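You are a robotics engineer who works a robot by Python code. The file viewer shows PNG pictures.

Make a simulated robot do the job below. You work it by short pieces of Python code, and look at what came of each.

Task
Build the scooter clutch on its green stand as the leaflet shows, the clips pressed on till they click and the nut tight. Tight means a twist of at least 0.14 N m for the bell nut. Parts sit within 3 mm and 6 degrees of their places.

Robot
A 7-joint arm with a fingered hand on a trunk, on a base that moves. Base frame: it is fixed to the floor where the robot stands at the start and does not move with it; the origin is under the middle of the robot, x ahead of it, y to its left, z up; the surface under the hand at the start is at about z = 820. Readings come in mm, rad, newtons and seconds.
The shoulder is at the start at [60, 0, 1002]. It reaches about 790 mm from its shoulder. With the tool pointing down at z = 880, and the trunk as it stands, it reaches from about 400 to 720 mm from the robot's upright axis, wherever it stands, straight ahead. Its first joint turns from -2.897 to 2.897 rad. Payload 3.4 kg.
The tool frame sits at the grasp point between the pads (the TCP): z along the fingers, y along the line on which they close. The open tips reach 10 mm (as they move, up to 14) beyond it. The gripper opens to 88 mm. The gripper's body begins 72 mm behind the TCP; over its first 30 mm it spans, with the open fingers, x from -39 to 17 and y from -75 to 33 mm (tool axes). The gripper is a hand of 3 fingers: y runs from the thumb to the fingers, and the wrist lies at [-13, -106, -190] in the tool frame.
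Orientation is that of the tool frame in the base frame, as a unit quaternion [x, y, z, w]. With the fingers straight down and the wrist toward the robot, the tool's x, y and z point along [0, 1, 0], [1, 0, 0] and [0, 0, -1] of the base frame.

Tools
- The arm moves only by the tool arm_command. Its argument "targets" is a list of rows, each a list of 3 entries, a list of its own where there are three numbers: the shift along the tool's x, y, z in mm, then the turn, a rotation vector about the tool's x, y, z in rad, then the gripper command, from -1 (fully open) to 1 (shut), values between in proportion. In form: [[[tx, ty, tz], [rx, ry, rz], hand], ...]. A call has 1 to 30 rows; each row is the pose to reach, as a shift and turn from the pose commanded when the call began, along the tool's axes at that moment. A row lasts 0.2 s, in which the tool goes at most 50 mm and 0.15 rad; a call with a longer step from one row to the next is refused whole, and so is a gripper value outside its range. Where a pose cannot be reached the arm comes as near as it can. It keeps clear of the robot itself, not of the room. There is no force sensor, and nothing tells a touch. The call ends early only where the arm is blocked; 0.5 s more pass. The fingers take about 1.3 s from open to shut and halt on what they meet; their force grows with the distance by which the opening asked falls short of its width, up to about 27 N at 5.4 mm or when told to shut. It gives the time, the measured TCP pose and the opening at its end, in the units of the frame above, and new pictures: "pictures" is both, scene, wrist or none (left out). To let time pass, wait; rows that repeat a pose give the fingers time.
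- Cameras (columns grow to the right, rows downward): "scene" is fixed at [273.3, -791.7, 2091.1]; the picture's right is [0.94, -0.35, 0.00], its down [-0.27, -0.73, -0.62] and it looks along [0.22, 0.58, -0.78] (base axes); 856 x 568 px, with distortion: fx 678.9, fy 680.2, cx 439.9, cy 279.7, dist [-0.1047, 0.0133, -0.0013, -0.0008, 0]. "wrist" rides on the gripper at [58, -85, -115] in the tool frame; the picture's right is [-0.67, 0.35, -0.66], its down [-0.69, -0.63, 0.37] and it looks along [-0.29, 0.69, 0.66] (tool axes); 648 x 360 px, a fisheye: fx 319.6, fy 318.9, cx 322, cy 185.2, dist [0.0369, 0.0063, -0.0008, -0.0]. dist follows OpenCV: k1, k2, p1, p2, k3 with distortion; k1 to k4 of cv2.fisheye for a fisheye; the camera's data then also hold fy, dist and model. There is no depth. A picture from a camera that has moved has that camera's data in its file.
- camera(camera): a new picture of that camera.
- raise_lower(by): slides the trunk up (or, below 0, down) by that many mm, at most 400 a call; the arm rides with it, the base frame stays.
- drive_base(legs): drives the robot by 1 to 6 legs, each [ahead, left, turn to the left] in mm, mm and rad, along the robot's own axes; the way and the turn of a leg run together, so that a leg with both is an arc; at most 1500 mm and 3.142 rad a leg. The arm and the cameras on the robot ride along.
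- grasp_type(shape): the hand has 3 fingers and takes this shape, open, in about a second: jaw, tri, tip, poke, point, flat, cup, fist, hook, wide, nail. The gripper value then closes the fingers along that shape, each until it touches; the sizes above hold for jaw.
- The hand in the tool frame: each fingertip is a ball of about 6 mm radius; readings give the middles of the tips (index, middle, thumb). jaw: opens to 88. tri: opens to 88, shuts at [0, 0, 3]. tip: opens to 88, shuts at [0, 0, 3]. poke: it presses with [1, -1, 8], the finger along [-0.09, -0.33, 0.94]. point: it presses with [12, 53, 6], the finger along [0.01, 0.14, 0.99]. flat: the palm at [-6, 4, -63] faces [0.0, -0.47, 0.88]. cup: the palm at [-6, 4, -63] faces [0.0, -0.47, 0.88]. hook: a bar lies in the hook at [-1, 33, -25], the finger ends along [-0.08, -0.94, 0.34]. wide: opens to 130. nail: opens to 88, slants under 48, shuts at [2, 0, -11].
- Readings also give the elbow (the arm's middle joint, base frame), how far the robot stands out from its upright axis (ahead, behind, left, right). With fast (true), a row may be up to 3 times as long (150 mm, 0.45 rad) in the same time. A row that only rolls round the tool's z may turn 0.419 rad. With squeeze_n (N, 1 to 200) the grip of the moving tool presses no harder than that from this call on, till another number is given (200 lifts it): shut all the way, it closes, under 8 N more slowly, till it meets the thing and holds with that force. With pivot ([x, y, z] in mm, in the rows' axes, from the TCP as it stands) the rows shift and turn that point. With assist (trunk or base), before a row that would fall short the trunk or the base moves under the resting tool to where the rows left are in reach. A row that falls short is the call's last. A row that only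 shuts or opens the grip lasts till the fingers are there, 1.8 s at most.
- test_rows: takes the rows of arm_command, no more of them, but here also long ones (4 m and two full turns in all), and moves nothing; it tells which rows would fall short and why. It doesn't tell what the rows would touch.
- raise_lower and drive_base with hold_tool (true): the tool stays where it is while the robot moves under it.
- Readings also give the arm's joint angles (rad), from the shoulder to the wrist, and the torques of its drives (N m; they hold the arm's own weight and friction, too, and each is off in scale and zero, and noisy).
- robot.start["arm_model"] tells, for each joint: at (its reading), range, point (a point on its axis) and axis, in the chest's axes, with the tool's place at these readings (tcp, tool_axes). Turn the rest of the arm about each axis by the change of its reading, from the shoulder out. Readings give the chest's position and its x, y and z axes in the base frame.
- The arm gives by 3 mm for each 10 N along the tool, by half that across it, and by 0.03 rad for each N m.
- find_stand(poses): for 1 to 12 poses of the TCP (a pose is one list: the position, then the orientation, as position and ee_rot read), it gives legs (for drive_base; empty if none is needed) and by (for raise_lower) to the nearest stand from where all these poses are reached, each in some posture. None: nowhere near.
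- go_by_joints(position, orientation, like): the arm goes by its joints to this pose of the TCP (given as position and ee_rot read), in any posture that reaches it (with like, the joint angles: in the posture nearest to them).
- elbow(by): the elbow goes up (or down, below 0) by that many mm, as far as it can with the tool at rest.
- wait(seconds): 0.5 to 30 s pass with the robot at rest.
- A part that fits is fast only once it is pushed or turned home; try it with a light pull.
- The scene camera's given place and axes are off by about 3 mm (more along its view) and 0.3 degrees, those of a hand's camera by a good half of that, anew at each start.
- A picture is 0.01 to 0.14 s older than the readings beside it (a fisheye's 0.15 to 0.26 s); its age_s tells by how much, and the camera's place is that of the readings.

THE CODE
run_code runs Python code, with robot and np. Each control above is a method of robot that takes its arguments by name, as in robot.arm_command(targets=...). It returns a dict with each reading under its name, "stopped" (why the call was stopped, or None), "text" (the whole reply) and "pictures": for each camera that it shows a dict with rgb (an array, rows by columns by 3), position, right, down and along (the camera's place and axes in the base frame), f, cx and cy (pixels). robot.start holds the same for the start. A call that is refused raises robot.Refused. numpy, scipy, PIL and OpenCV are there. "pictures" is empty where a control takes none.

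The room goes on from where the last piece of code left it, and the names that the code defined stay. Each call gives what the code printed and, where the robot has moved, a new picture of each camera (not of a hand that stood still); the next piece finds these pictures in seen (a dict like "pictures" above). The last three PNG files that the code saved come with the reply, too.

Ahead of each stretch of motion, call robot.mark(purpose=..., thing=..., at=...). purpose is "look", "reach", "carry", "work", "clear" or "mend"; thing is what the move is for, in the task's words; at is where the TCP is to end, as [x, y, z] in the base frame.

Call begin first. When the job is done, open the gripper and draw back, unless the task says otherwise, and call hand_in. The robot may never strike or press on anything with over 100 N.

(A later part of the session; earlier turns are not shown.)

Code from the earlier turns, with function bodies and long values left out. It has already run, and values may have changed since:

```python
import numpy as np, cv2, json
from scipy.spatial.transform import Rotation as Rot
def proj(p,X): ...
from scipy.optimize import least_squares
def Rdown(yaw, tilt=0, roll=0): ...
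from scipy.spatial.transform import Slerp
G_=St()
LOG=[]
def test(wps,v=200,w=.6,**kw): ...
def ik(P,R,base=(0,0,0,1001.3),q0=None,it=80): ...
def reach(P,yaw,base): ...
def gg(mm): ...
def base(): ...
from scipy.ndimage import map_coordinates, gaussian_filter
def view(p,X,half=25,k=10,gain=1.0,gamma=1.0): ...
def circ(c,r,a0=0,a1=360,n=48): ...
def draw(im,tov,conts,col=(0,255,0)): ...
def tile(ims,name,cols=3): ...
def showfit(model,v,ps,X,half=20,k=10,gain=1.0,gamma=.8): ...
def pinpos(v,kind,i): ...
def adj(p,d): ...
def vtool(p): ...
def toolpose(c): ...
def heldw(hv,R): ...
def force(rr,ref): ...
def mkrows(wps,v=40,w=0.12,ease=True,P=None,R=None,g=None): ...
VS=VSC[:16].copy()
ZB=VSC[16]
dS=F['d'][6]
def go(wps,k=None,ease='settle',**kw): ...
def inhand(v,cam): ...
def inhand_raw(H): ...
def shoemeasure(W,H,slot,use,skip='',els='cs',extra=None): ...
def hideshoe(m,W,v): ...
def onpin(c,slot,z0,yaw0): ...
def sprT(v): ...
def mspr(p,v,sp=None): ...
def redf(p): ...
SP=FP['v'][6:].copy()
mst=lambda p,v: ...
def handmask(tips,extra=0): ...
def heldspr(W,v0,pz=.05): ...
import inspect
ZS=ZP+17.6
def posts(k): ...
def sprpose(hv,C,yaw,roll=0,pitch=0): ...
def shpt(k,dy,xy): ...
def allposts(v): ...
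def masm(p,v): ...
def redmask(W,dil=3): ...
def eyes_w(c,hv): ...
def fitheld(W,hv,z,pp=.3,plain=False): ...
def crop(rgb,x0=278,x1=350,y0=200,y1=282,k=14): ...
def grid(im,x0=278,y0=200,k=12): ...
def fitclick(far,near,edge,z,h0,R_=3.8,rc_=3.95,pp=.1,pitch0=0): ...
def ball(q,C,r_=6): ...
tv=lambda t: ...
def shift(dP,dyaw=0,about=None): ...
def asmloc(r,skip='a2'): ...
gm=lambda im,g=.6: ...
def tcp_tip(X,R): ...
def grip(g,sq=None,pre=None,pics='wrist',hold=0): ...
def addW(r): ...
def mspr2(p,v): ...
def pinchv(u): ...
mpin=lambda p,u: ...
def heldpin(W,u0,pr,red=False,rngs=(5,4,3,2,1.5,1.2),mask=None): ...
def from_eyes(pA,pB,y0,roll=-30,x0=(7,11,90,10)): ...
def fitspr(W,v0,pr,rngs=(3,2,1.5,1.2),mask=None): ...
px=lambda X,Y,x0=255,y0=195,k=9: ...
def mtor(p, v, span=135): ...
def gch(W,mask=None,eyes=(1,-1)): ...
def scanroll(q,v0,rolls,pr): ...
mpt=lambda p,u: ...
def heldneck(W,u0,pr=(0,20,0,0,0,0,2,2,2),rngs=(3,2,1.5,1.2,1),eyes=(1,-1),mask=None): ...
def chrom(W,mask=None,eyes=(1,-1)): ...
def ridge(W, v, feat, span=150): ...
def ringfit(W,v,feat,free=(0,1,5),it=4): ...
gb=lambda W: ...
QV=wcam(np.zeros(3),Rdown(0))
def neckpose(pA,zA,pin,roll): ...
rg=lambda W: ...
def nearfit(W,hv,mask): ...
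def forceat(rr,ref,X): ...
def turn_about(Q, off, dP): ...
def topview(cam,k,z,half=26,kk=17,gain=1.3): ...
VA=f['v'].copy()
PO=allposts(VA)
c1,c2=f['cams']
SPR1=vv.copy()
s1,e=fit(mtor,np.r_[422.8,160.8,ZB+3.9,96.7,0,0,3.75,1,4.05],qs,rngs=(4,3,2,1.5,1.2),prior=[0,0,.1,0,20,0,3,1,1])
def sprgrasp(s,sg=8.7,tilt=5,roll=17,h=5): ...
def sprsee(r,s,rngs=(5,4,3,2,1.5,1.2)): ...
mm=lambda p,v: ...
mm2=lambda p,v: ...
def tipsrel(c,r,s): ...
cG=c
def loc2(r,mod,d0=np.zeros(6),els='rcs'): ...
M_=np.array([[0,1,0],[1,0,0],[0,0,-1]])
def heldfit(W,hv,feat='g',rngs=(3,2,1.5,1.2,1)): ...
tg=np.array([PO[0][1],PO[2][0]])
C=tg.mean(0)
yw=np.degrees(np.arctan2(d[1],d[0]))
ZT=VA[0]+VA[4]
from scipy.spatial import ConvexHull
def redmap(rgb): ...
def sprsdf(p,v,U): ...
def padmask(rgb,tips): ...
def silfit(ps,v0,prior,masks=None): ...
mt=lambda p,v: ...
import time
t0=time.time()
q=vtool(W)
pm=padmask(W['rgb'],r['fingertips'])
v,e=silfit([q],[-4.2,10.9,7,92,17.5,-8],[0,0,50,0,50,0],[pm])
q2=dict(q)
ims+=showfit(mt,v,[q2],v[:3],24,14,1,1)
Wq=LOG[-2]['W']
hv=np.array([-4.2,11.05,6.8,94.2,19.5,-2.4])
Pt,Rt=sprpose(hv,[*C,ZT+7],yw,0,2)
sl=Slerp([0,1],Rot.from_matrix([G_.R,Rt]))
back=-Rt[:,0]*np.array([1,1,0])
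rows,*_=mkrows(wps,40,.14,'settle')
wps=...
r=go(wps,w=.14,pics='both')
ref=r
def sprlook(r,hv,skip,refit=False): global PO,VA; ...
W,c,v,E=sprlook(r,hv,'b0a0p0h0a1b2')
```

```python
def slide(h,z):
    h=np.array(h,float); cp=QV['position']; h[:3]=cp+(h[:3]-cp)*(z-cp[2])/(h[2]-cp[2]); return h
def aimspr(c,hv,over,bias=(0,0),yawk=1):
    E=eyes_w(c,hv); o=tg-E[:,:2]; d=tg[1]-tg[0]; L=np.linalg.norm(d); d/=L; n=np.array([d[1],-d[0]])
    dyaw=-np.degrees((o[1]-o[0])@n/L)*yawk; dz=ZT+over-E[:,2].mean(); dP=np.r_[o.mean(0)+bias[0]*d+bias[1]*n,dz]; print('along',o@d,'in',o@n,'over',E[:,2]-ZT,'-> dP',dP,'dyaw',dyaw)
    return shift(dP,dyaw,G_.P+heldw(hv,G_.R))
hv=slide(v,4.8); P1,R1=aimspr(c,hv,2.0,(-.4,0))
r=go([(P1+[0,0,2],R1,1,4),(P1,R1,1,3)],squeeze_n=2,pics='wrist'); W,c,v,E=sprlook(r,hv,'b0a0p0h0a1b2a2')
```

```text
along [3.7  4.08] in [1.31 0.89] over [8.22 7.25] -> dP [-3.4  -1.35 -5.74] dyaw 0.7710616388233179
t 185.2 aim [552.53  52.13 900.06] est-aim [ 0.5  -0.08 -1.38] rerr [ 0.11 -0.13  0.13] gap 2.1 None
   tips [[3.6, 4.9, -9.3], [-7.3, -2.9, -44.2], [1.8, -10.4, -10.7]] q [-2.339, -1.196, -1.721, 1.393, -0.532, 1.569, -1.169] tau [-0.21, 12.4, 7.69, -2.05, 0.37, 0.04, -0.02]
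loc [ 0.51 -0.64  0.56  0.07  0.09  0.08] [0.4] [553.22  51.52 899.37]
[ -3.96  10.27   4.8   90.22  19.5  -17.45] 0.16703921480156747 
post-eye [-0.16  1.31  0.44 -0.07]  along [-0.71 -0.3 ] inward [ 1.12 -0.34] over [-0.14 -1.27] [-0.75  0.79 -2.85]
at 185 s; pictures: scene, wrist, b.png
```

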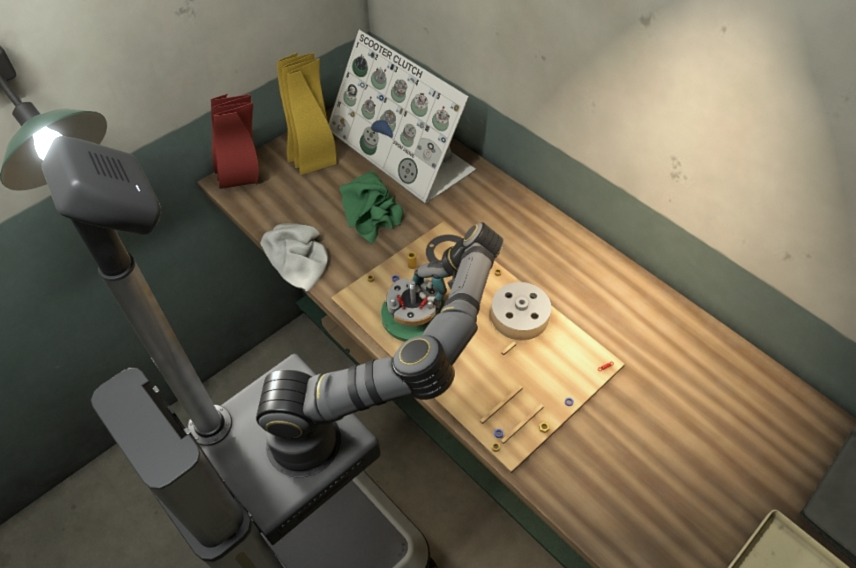

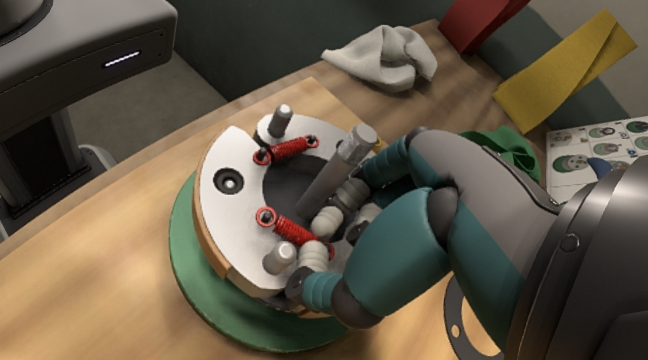

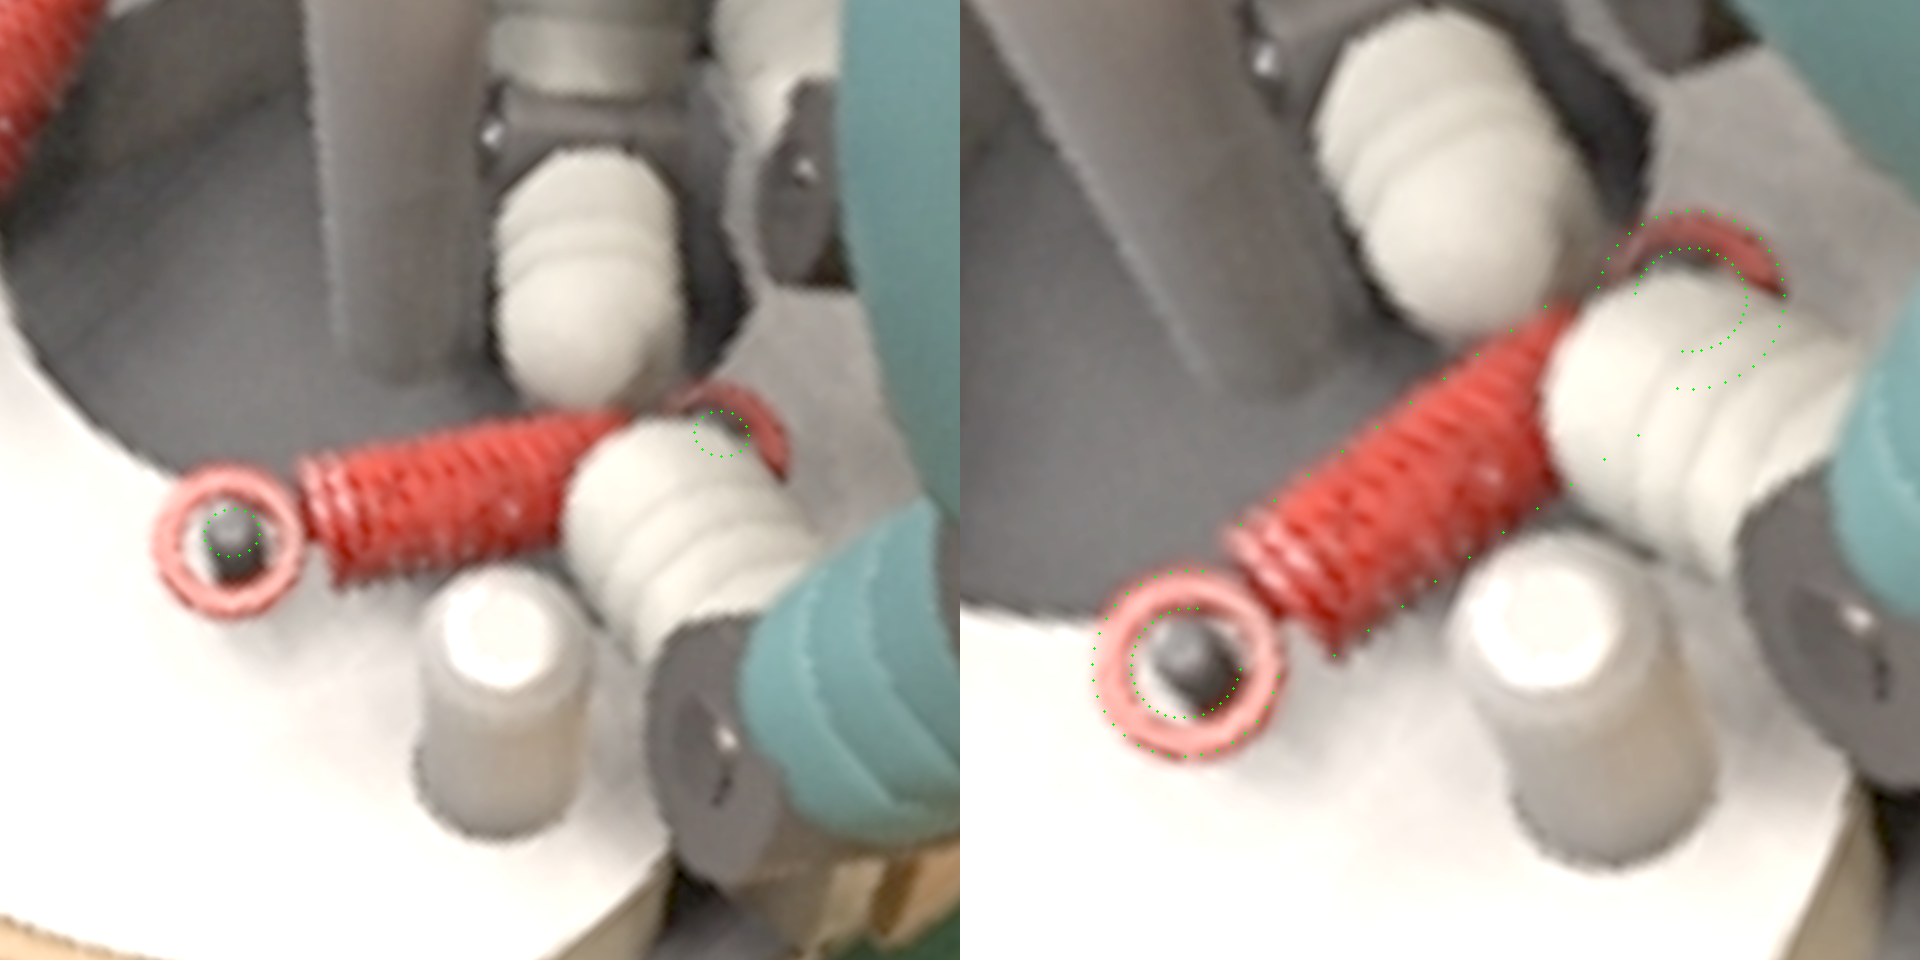

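```python
hv=v.copy(); d=tg[1]-tg[0]; d/=np.linalg.norm(d); n=np.array([d[1],-d[0]]); ref=r
Q=Rot.from_rotvec(np.radians(4)*np.r_[d,0]).as_matrix(); print(Q@np.r_[n,0])
P1,R1=turn_about(Q,heldw(hv,G_.R),np.r_[-.9*d+.5*n,-3.2])
r=go([(P1,R1,1)],v=1.6,w=.04,pics='wrist'); W,c,v,E=sprlook(r,hv,'b0a0p0h0a1b2a2')
```

```text
[-0.63  0.77 -0.07]
t 186.5 aim [553.46  52.62 896.12] est-aim [-1.38 -1.52  0.79] rerr [0.23 0.19 0.1 ] gap 2.5 None
   tips [[3.6, 4.9, -9.3], [-7.3, -2.9, -44.2], [2.3, -10.8, -12.1]] q [-2.354, -1.166, -1.735, 1.412, -0.562, 1.555, -1.141] tau [-0.35, 12.02, 6.29, -1.62, 0.11, -0.05, -0.06]
loc [ 0.97  0.21  0.35  0.06 -0.01  0.05] [0.35] [553.01  51.44 897.33]
[ -3.35  10.3    4.8   90.27  19.5  -16.33] 0.15055498742956255 
post-eye [ 0.79  0.47  1.33 -0.84]  along [-0.91 -0.5 ] inward [-0.14 -1.49] over [-2.03 -3.21] [ 0.49 -0.02  3.71]
at 187 s; pictures: scene, wrist, b.png
```

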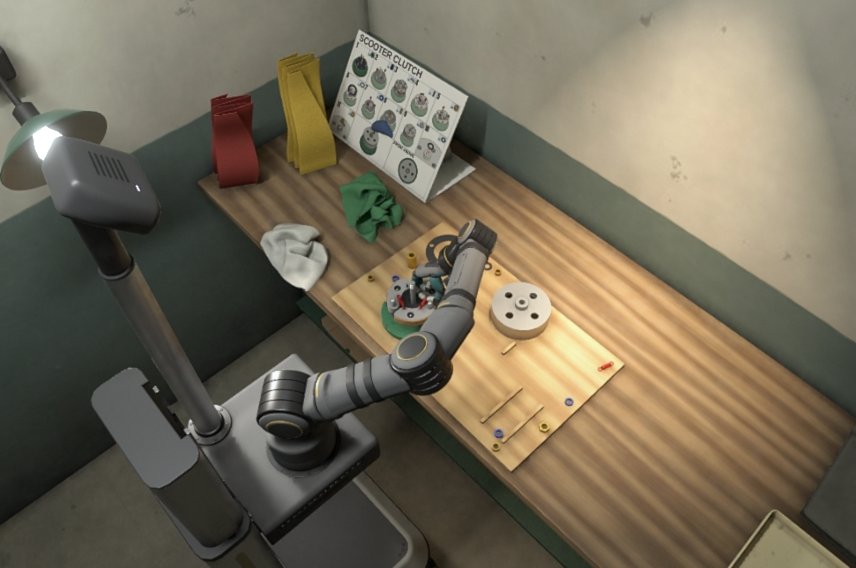

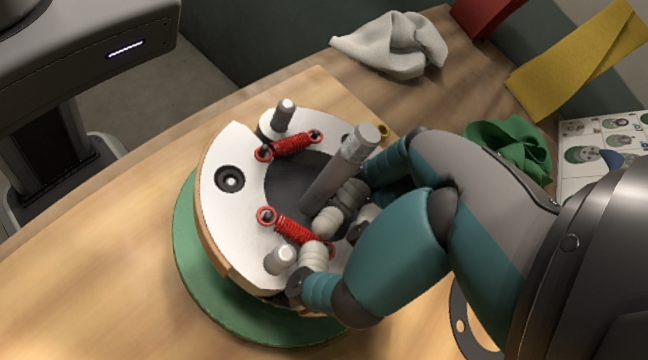

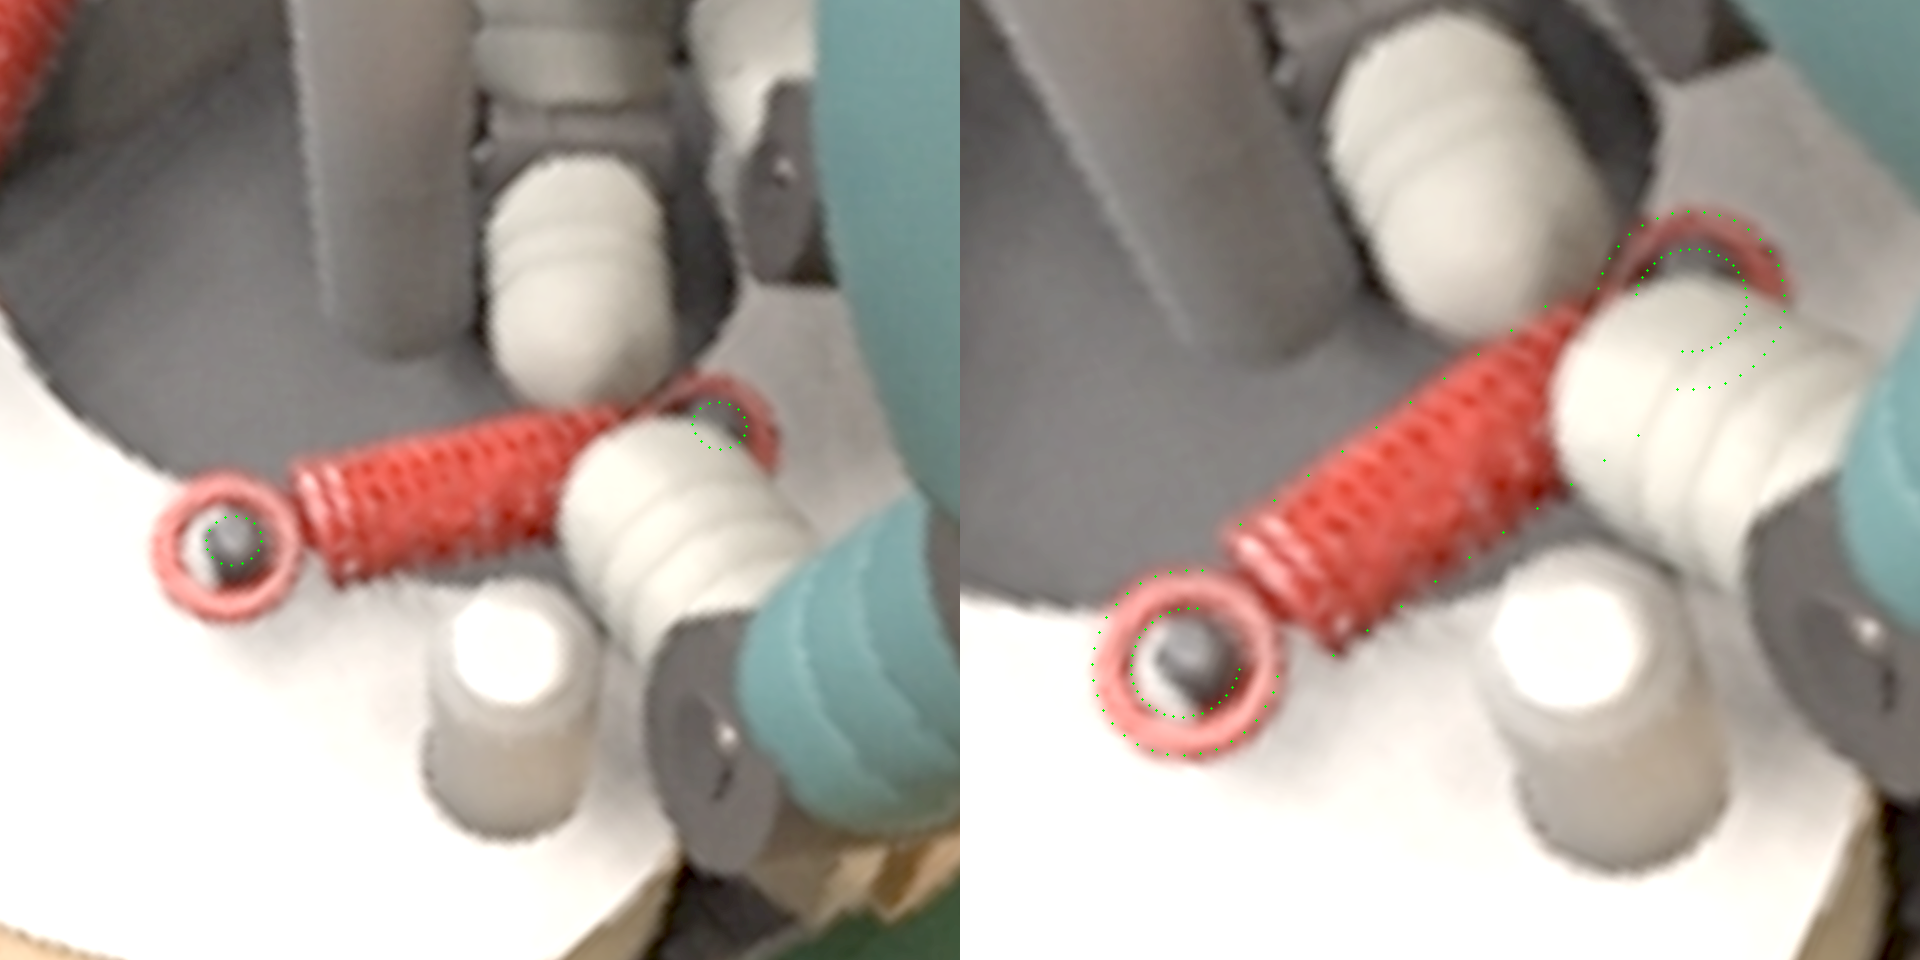

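```python
hv=v.copy()
P1,R1=shift(np.r_[-1.4*d-.4*n,-1.8])
r=go([(P1,R1,1)],v=1.6,w=.04,pics='wrist'); W,c,v,E=sprlook(r,hv,'b0a0p0h0a1b2a2'); cA=c
```

```text
t 187.7 aim [554.25  52.59 894.63] est-aim [0.73 0.56 0.92] rerr [0.14 0.11 0.06] gap 2.7 None
   tips [[3.6, 4.9, -9.3], [-7.3, -2.9, -44.2], [2.3, -10.8, -12.1]] q [-2.363, -1.171, -1.738, 1.4, -0.564, 1.56, -1.145] tau [-0.32, 10.83, 4.91, -2.12, -0.34, -0.09, -0.22]
loc [-0.85 -1.08  0.76  0.08  0.06  0.07] [0.43] [553.9   52.23 896.43]
[ -2.34  10.74   4.8   85.18  19.5  -29.73] 0.17734013079600433 
post-eye [ 0.11  0.17  2.08 -3.26]  along [-0.19  0.44] inward [ 0.06 -3.84] over [-2.75 -4.28] [-0.31  0.53  7.02]
at 188 s; pictures: scene, wrist, b.png
```

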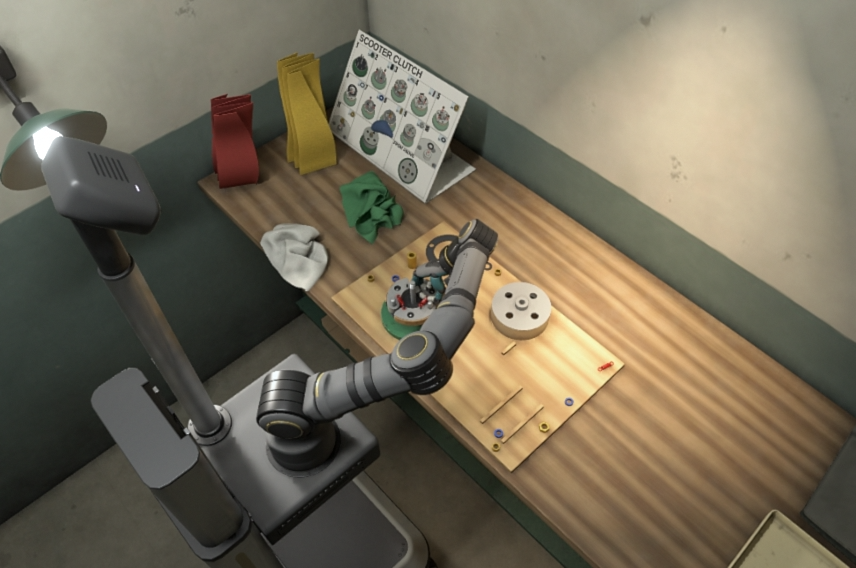

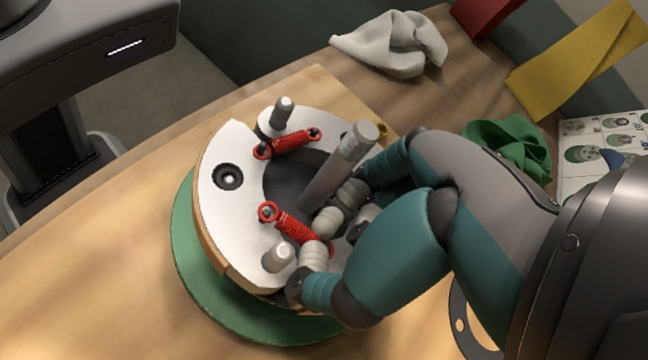

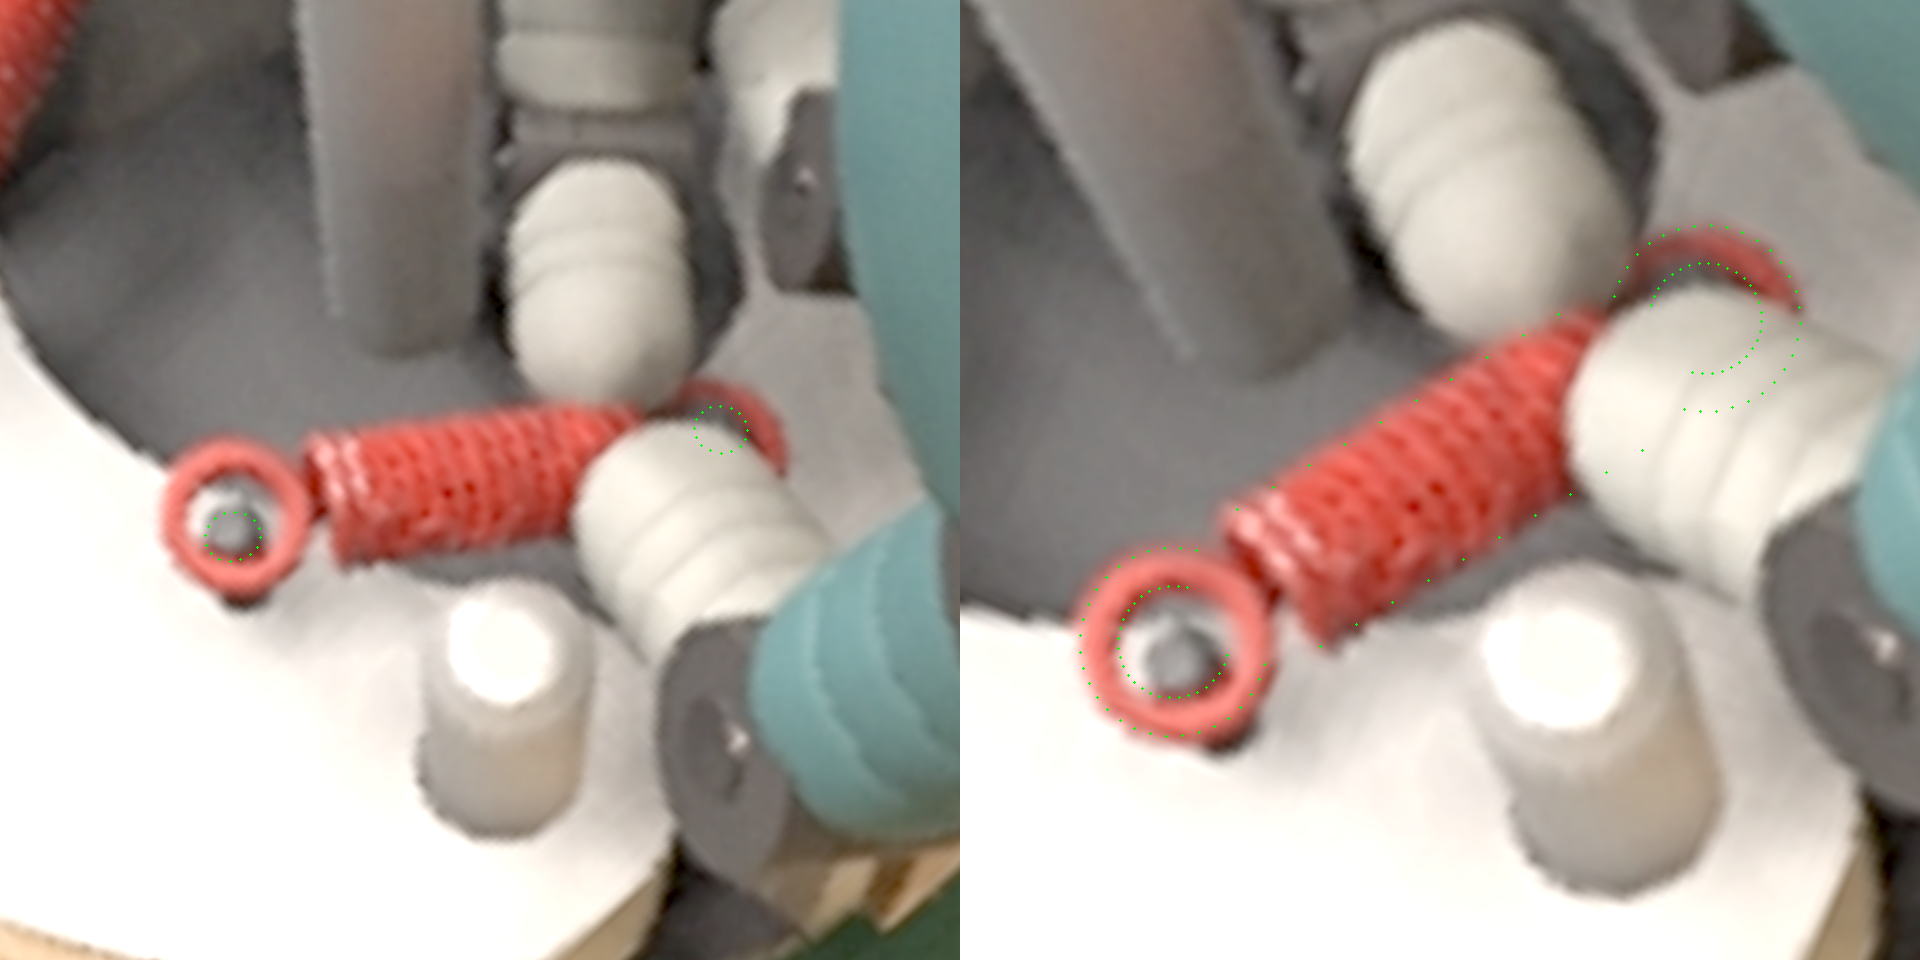

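```python
S=adj(robot.camera(camera='scene')['pictures']['scene'],dS)
# local offset of the scene camera from spring 1
s1w,e=silfit([c1,c2,cA],SPR1,[0]*6,[padmask(0,[[2.2,12.6,-9.3],[0,0,0],[2.1,-14.1,-12.1]]),None,None]); print(s1w,e); E1=sprT(s1w[:6])[0]([[-SP[0],0,0],[SP[0],0,0]]); print(E1[:,2]-VA[0],E1[:,:2]-[PO[2][1],PO[1][0]])
im,tov,_=view(S,(*VS[:2]+[0,-10],ZS+6),42,11,1.2,.7); im2=im.copy()
Pe,Re=toolpose(cA)
def hv2w(c,hv):
    Pe,Re=toolpose(c); T,Rs=sprT(hv); Rw=Re@M_@Rs; return np.r_[Pe+heldw(hv,Re),Rot.from_matrix(Rw).as_euler('ZYX',degrees=True)]
draw(im2,tov,mt(S,s1w),(0,255,0)); vw=hv2w(cA,v); print(vw); draw(im2,tov,mt(S,vw),(0,255,0))
v_up,e=silfit([vtool(W)],np.r_[slide(v,7.5)[:3],90,11,-25],[0,0,50,0,50,.05],[padmask(0,r['fingertips'])]); vw2=hv2w(cA,v_up[:6]); print(v_up,e,vw2,eyes_w(cA,v_up[:6])-np.c_[tg,[ZT,ZT]]); draw(im2,tov,mt(S,vw2),(0,0,255))
tile([im,im2],'a.png')
for n_,X in dict(a0=[*PO[0][0],ZT],shaft=[*(VS[:2]+[5,3]),925],b0=[*PO[0][1],ZT],pin2=[*pinpos(VS,'p',2),915]).items(): print(n_,forceat(r,ref,X),Re.T@(np.array(X)-Pe))
```

```text
[500.85  64.15 903.54  93.51  -8.62 -10.02   1.3    4.51] 0.23435252898792236
[1.76 6.43] [[-0.32  1.55]
 [ 0.75 -0.84]]
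[ 547.57   45.94  904.44 -147.98    2.82  -21.  ]
[ -4.26  11.46   7.5   91.78  11.   -17.76   1.27   4.44] 0.15772318741003122 [ 548.57   44.76  907.46 -142.82   -6.46  -10.93] [[ 0.03 -0.24 -2.25]
 [-0.22  0.97  1.25]]
a0 (array([-0.35, -0.11,  6.23]), array([45.69])) [-19.01  27.95 -21.85]
shaft (array([0.01, 0.55, 6.3 ]), array([26.19])) [ 12.65  22.85 -29.3 ]
b0 (array([-0.49,  0.5 ,  7.09]), array([18.96])) [ -3.25  -3.85 -12.67]
pin2 (array([-0.13,  1.17,  7.16]), array([13.41])) [ 14.92 -20.95 -12.14]
at 188 s; pictures: a.png
```

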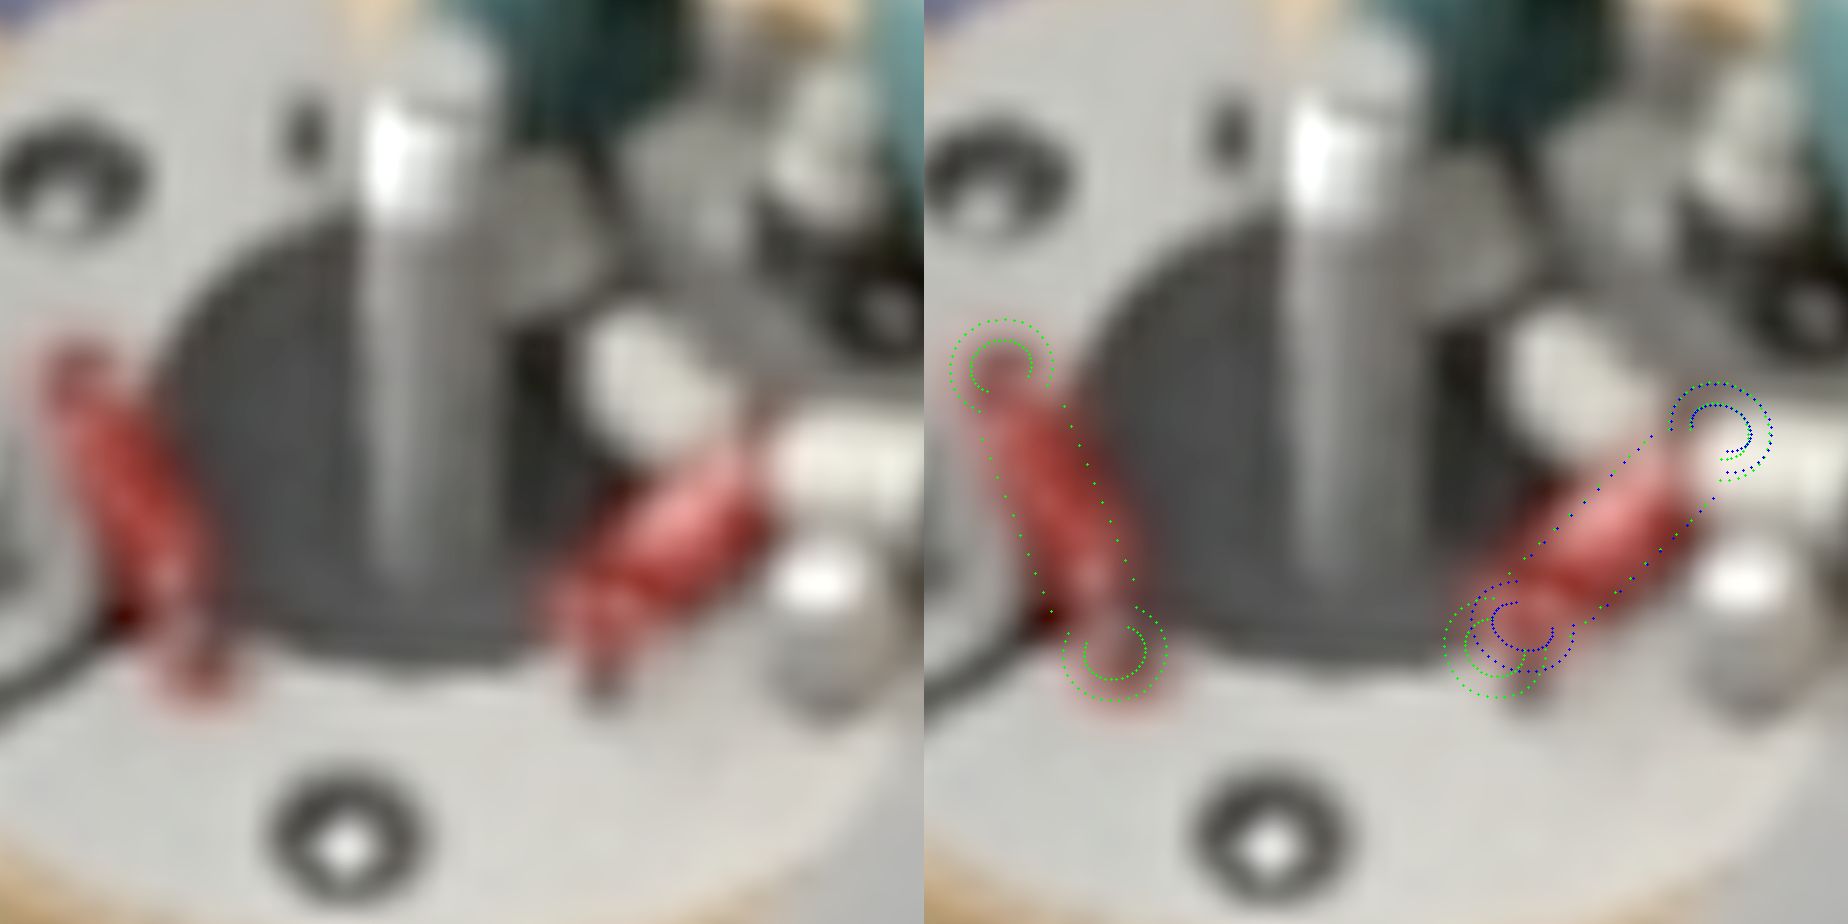

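```python
robot.mark(purpose='clear',thing='spring',at=G_.P.tolist())
r=grip(gg(14),None,pre=[0,0,.4],hold=2,pics='both'); W=r['W']; c=asmloc(r,'b0a0p0h0a1b2a2'); cB=c
tile([view(c,(*tg.mean(0),ZS+8),30,16,1.2,.7)[0],view(r['S'],(*VS[:2]+[0,-10],ZS+6),42,11,1.2,.7)[0]],'a.png'); print(force(r,ref))
```

```text
t 189.2 gap 13.1 tips [[2.2, 11.7, -9.0], [-7.3, -2.9, -44.2], [2.5, -14.2, -12.1]] None
loc [-0.35  0.01  0.38  0.13  0.03 -0.1 ] [0.45] [554.88  51.78 895.24]
[ 0.25 -0.67  1.33]
at 189 s; pictures: scene, wrist, a.png
```

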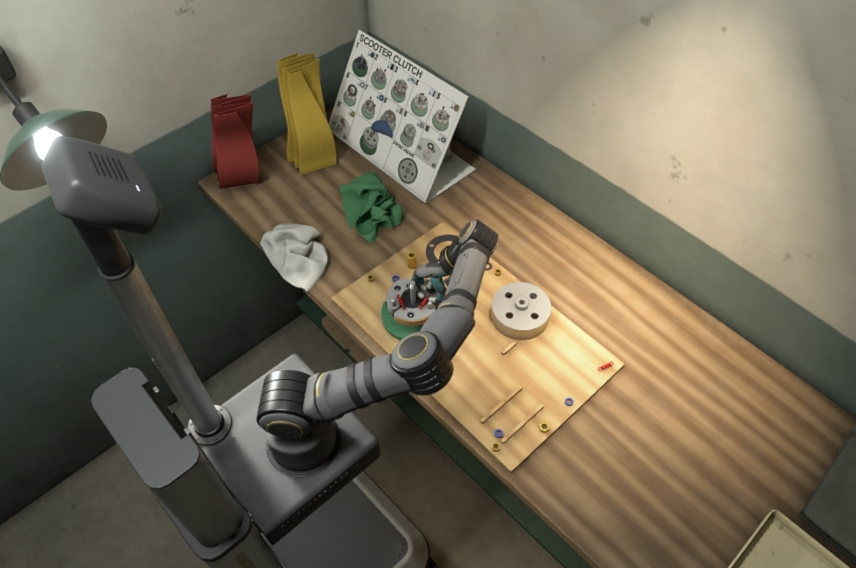

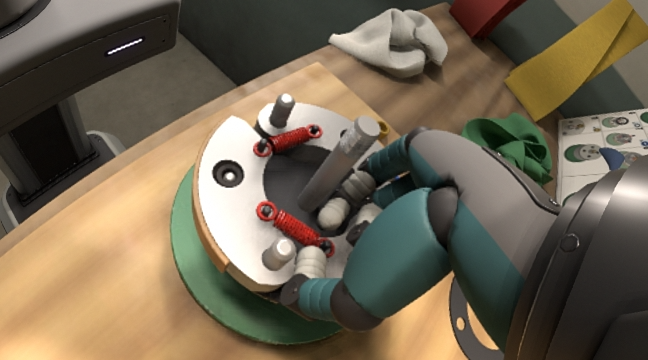

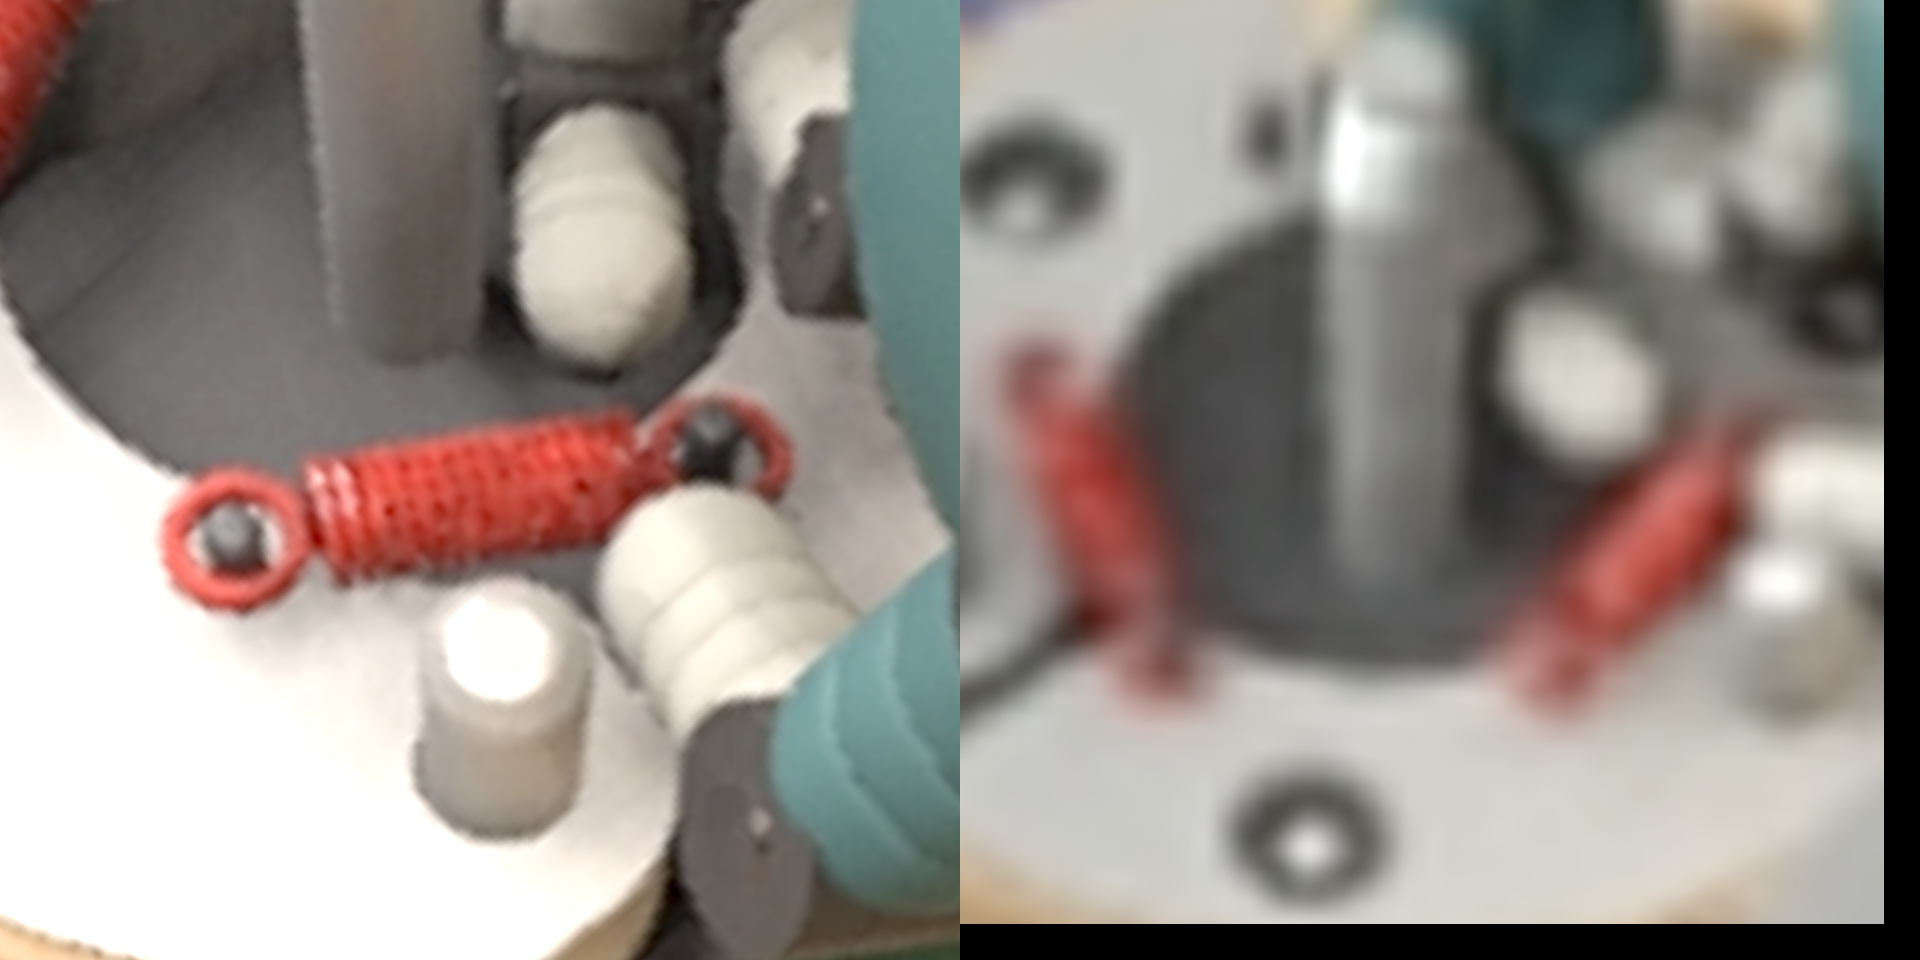

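```python
pm=padmask(0,r['fingertips']); v2w,e=silfit([cB],np.r_[tg.mean(0),ZS+4.5,yw,-3,0],[0,0,1,0,.3,0],[pm]); print(v2w,e)
for z in (3.9,5,6):
    vz,e=silfit([cB],np.r_[tg.mean(0),VA[0]+z,yw,-2,0],[0,0,50,0,50,0],[pm]); E=sprT(vz[:6])[0]([[-SP[0],0,0],[SP[0],0,0]]); print(z,vz,e,'inward',(E[:,:2]-tg)@n)
S=r['S']; s3,e=silfit([S],[871,-207,ZB+3.9,7.5,0,0],[0,0,50,0,50,50]); print(s3,e)
tile(showfit(mt,s3,[S],s3[:3],50,7,1,1),'a.png')
Pg,Rg=sprgrasp(s3[:6],h=6.5); print(Pg)
P0=G_.P.copy()
wps=[(P0+[1,1,18],None,gg(18),12),(P0+[12,0,62],None,None,30),([660,-10,980],Rdown(55,0,10),None),([760,-110,950],Rdown(-20,0,10),None),(Pg+[-8,4,50],Rg,None),(Pg+[0,0,16],Rg,None,25)]
print(test(wps,w=.148)); print(len(mkrows(wps,40,.148,'settle')[0]))
```

```text
[ 548.66   44.52  905.98 -142.     -3.63    0.38    1.2     4.35] 0.17677788326354257
3.9 [ 547.95   45.7   903.35 -143.01   -2.     -0.82    1.32    4.46] 0.1926877264656617 inward [0.86 2.07]
5 [ 548.23   45.19  904.45 -142.96   -2.     -0.71    1.26    4.41] 0.18089772327038825 inward [0.3  1.48]
6 [ 548.49   44.73  905.45 -142.87   -2.     -0.58    1.2     4.38] 0.17576975805085016 inward [-0.2   0.94]
[ 871.51 -207.57  837.18    8.19    0.     -0.     -0.44    4.18] 0.25321038899584786
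[ 864.55 -211.36  828.33]
would fall short: row 25 (row 25: the arm is stretched; short by 16.0 mm and 4.503 rad; another posture of the arm reaches the last pose; with assist the robot looks for a place from which the rows are in reach)
fingertips at the last pose, as now bent (base frame): [[865.0, -222.0, 854.0], [844.0, -208.0, 883.0], [861.0, -197.0, 854.0]]
32
at 189 s; pictures: scene, wrist, a.png
```

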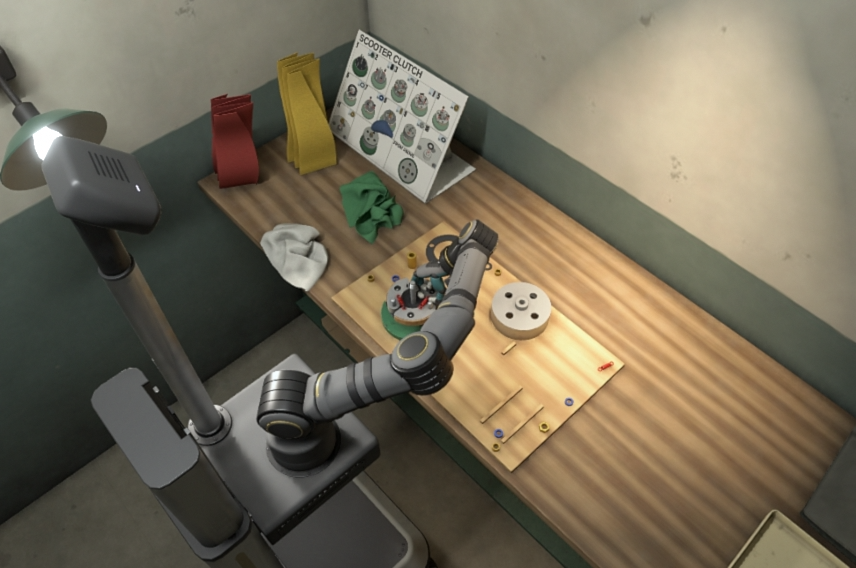

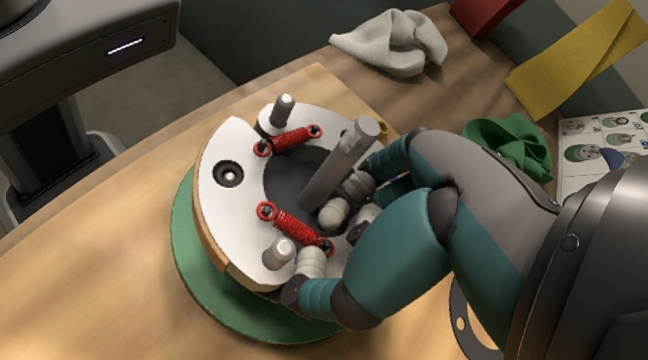

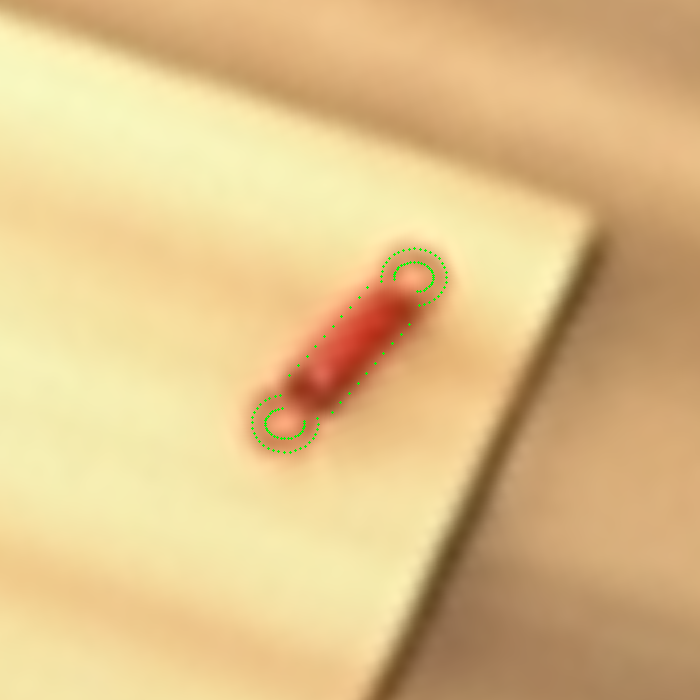

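```python
def testlong(wps):
    rows=[]
    for w_ in wps:
        p=np.array(w_[0],float); R=G_.R if w_[1] is None else w_[1]
        rows.append([(G_.R.T@(p-G_.P)).round(3).tolist(),Rot.from_matrix(G_.R.T@R).as_rotvec().round(5).tolist(),G_.g])
    return robot.test_rows(targets=rows)['text'].split('\n')[0]
up=[(P0+[1,1,18],None),(P0+[12,0,62],None)]; end=[(Pg+[0,0,40],Rg),(Pg,Rg)]
for name,mid in dict(a=[([600,-20,970],Rdown(60,0,10)),([590,-90,950],Rdown(0,0,10)),([700,-150,930],Rdown(-60,0,12))],
   b=[([560,-20,970],Rdown(60,0,10)),([520,-80,950],Rdown(0,0,10)),([560,-120,950],Rdown(-60,0,10)),([720,-160,930],Rg)],
   c=[([560,20,980],Rdown(60,0,0)),([500,20,980],Rdown(10,0,0)),([560,-60,950],Rdown(-60,0,10)),([720,-160,930],Rg)],
   d=[([650,-30,980],Rdown(60,0,0)),([700,-120,950],Rdown(0,0,0)),([720,-160,930],Rg)]).items():
    print(name,testlong(up+mid+end))
print(robot.find_stand(poses=[np.r_[Pg,Rot.from_matrix(Rg).as_quat()].tolist()])['text'])
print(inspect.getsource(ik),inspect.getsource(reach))
Pg2,Rg2=sprgrasp(np.r_[s3[:3],s3[3]+180,0,0],h=6.5); print(testlong(up+[([660,-20,970],None),(Pg2+[0,0,60],Rg2),(Pg2,Rg2)]))
```

```text
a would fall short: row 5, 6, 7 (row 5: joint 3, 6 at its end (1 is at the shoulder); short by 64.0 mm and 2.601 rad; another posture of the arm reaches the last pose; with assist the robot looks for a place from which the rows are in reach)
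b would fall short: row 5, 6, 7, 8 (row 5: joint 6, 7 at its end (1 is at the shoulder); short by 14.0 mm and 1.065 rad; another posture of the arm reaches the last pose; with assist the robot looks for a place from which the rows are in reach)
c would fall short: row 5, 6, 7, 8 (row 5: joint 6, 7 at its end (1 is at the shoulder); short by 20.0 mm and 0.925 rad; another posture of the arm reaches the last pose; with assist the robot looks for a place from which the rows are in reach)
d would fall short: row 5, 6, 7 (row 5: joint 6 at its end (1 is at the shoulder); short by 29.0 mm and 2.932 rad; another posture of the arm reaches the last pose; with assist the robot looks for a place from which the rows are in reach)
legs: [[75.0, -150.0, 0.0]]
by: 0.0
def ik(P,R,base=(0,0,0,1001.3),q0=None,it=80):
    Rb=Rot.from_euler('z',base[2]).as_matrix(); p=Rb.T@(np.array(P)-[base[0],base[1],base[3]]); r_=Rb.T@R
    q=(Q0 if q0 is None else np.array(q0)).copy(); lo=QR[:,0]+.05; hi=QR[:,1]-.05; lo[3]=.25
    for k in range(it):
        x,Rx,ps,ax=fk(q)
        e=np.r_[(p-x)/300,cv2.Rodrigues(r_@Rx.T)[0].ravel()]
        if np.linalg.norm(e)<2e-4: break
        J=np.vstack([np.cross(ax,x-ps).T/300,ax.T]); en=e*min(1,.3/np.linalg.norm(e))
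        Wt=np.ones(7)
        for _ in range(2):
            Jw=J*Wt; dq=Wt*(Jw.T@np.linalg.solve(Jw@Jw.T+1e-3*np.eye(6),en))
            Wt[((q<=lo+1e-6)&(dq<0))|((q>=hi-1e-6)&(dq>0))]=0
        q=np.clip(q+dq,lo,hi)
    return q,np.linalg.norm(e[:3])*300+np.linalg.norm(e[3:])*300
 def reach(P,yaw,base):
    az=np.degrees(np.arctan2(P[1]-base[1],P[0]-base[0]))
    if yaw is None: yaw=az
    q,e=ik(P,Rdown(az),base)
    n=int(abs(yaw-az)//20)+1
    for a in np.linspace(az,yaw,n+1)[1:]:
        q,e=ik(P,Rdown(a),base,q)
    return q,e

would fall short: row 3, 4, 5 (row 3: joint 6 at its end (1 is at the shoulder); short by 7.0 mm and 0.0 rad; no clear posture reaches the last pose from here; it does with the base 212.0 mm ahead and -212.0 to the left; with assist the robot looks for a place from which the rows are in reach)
at 189 s; pictures: scene, wrist
```

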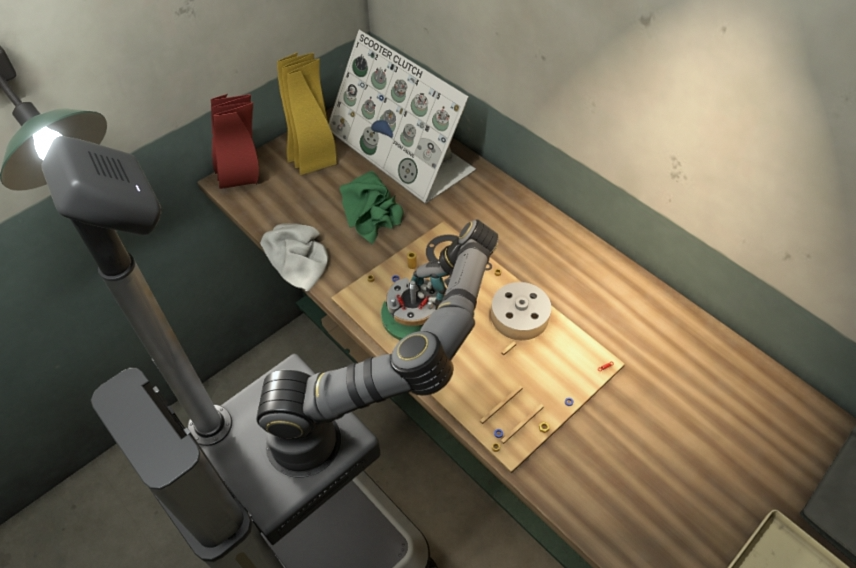

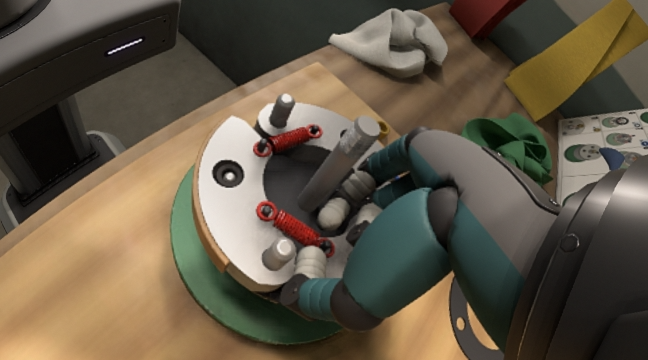

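```python
_mkrows=mkrows if '_mkrows' not in globals() else _mkrows
def unwrap(rows):
    prev=np.zeros(3)
    for row in rows:
        rv=np.array(row[1]); n_=np.linalg.norm(rv)
        if n_>1e-6:
            alt=rv*(1-2*np.pi/n_)
            if np.linalg.norm(alt-prev)<np.linalg.norm(rv-prev): rv=alt
        row[1]=rv.round(5).tolist(); prev=rv
    return rows
def mkrows(*a,**k):
    rows,P,R,g=_mkrows(*a,**k); return unwrap(rows),P,R,g
wps=[(P0+[1,1,18],None,gg(18),14),(P0+[10,-2,64],Rdown(118,-3,14),None,40),([640,-30,975],Rdown(55,0,10),None),([740,-120,950],Rdown(-20,0,10),None),(Pg+[-8,4,50],Rg,None),(Pg+[0,0,16],Rg,None,30)]
print(test(wps,v=45,w=.148)); print(len(mkrows(wps,45,.148,'settle')[0]))
print(ik(Pg,Rg,base(),q0=[.0,.8,.3,1.4,-.8,1.4,1.9]) if callable(base) else '')
```

```text
every row is in reach
fingertips at the last pose, as now bent (base frame): [[865.0, -222.0, 854.0], [844.0, -208.0, 883.0], [861.0, -197.0, 854.0]]
31
(array([ 0.33,  1.22,  0.08,  0.66, -0.91,  1.1 ,  1.97]), np.float64(0.021795288893956585))
at 189 s; pictures: scene, wrist
```

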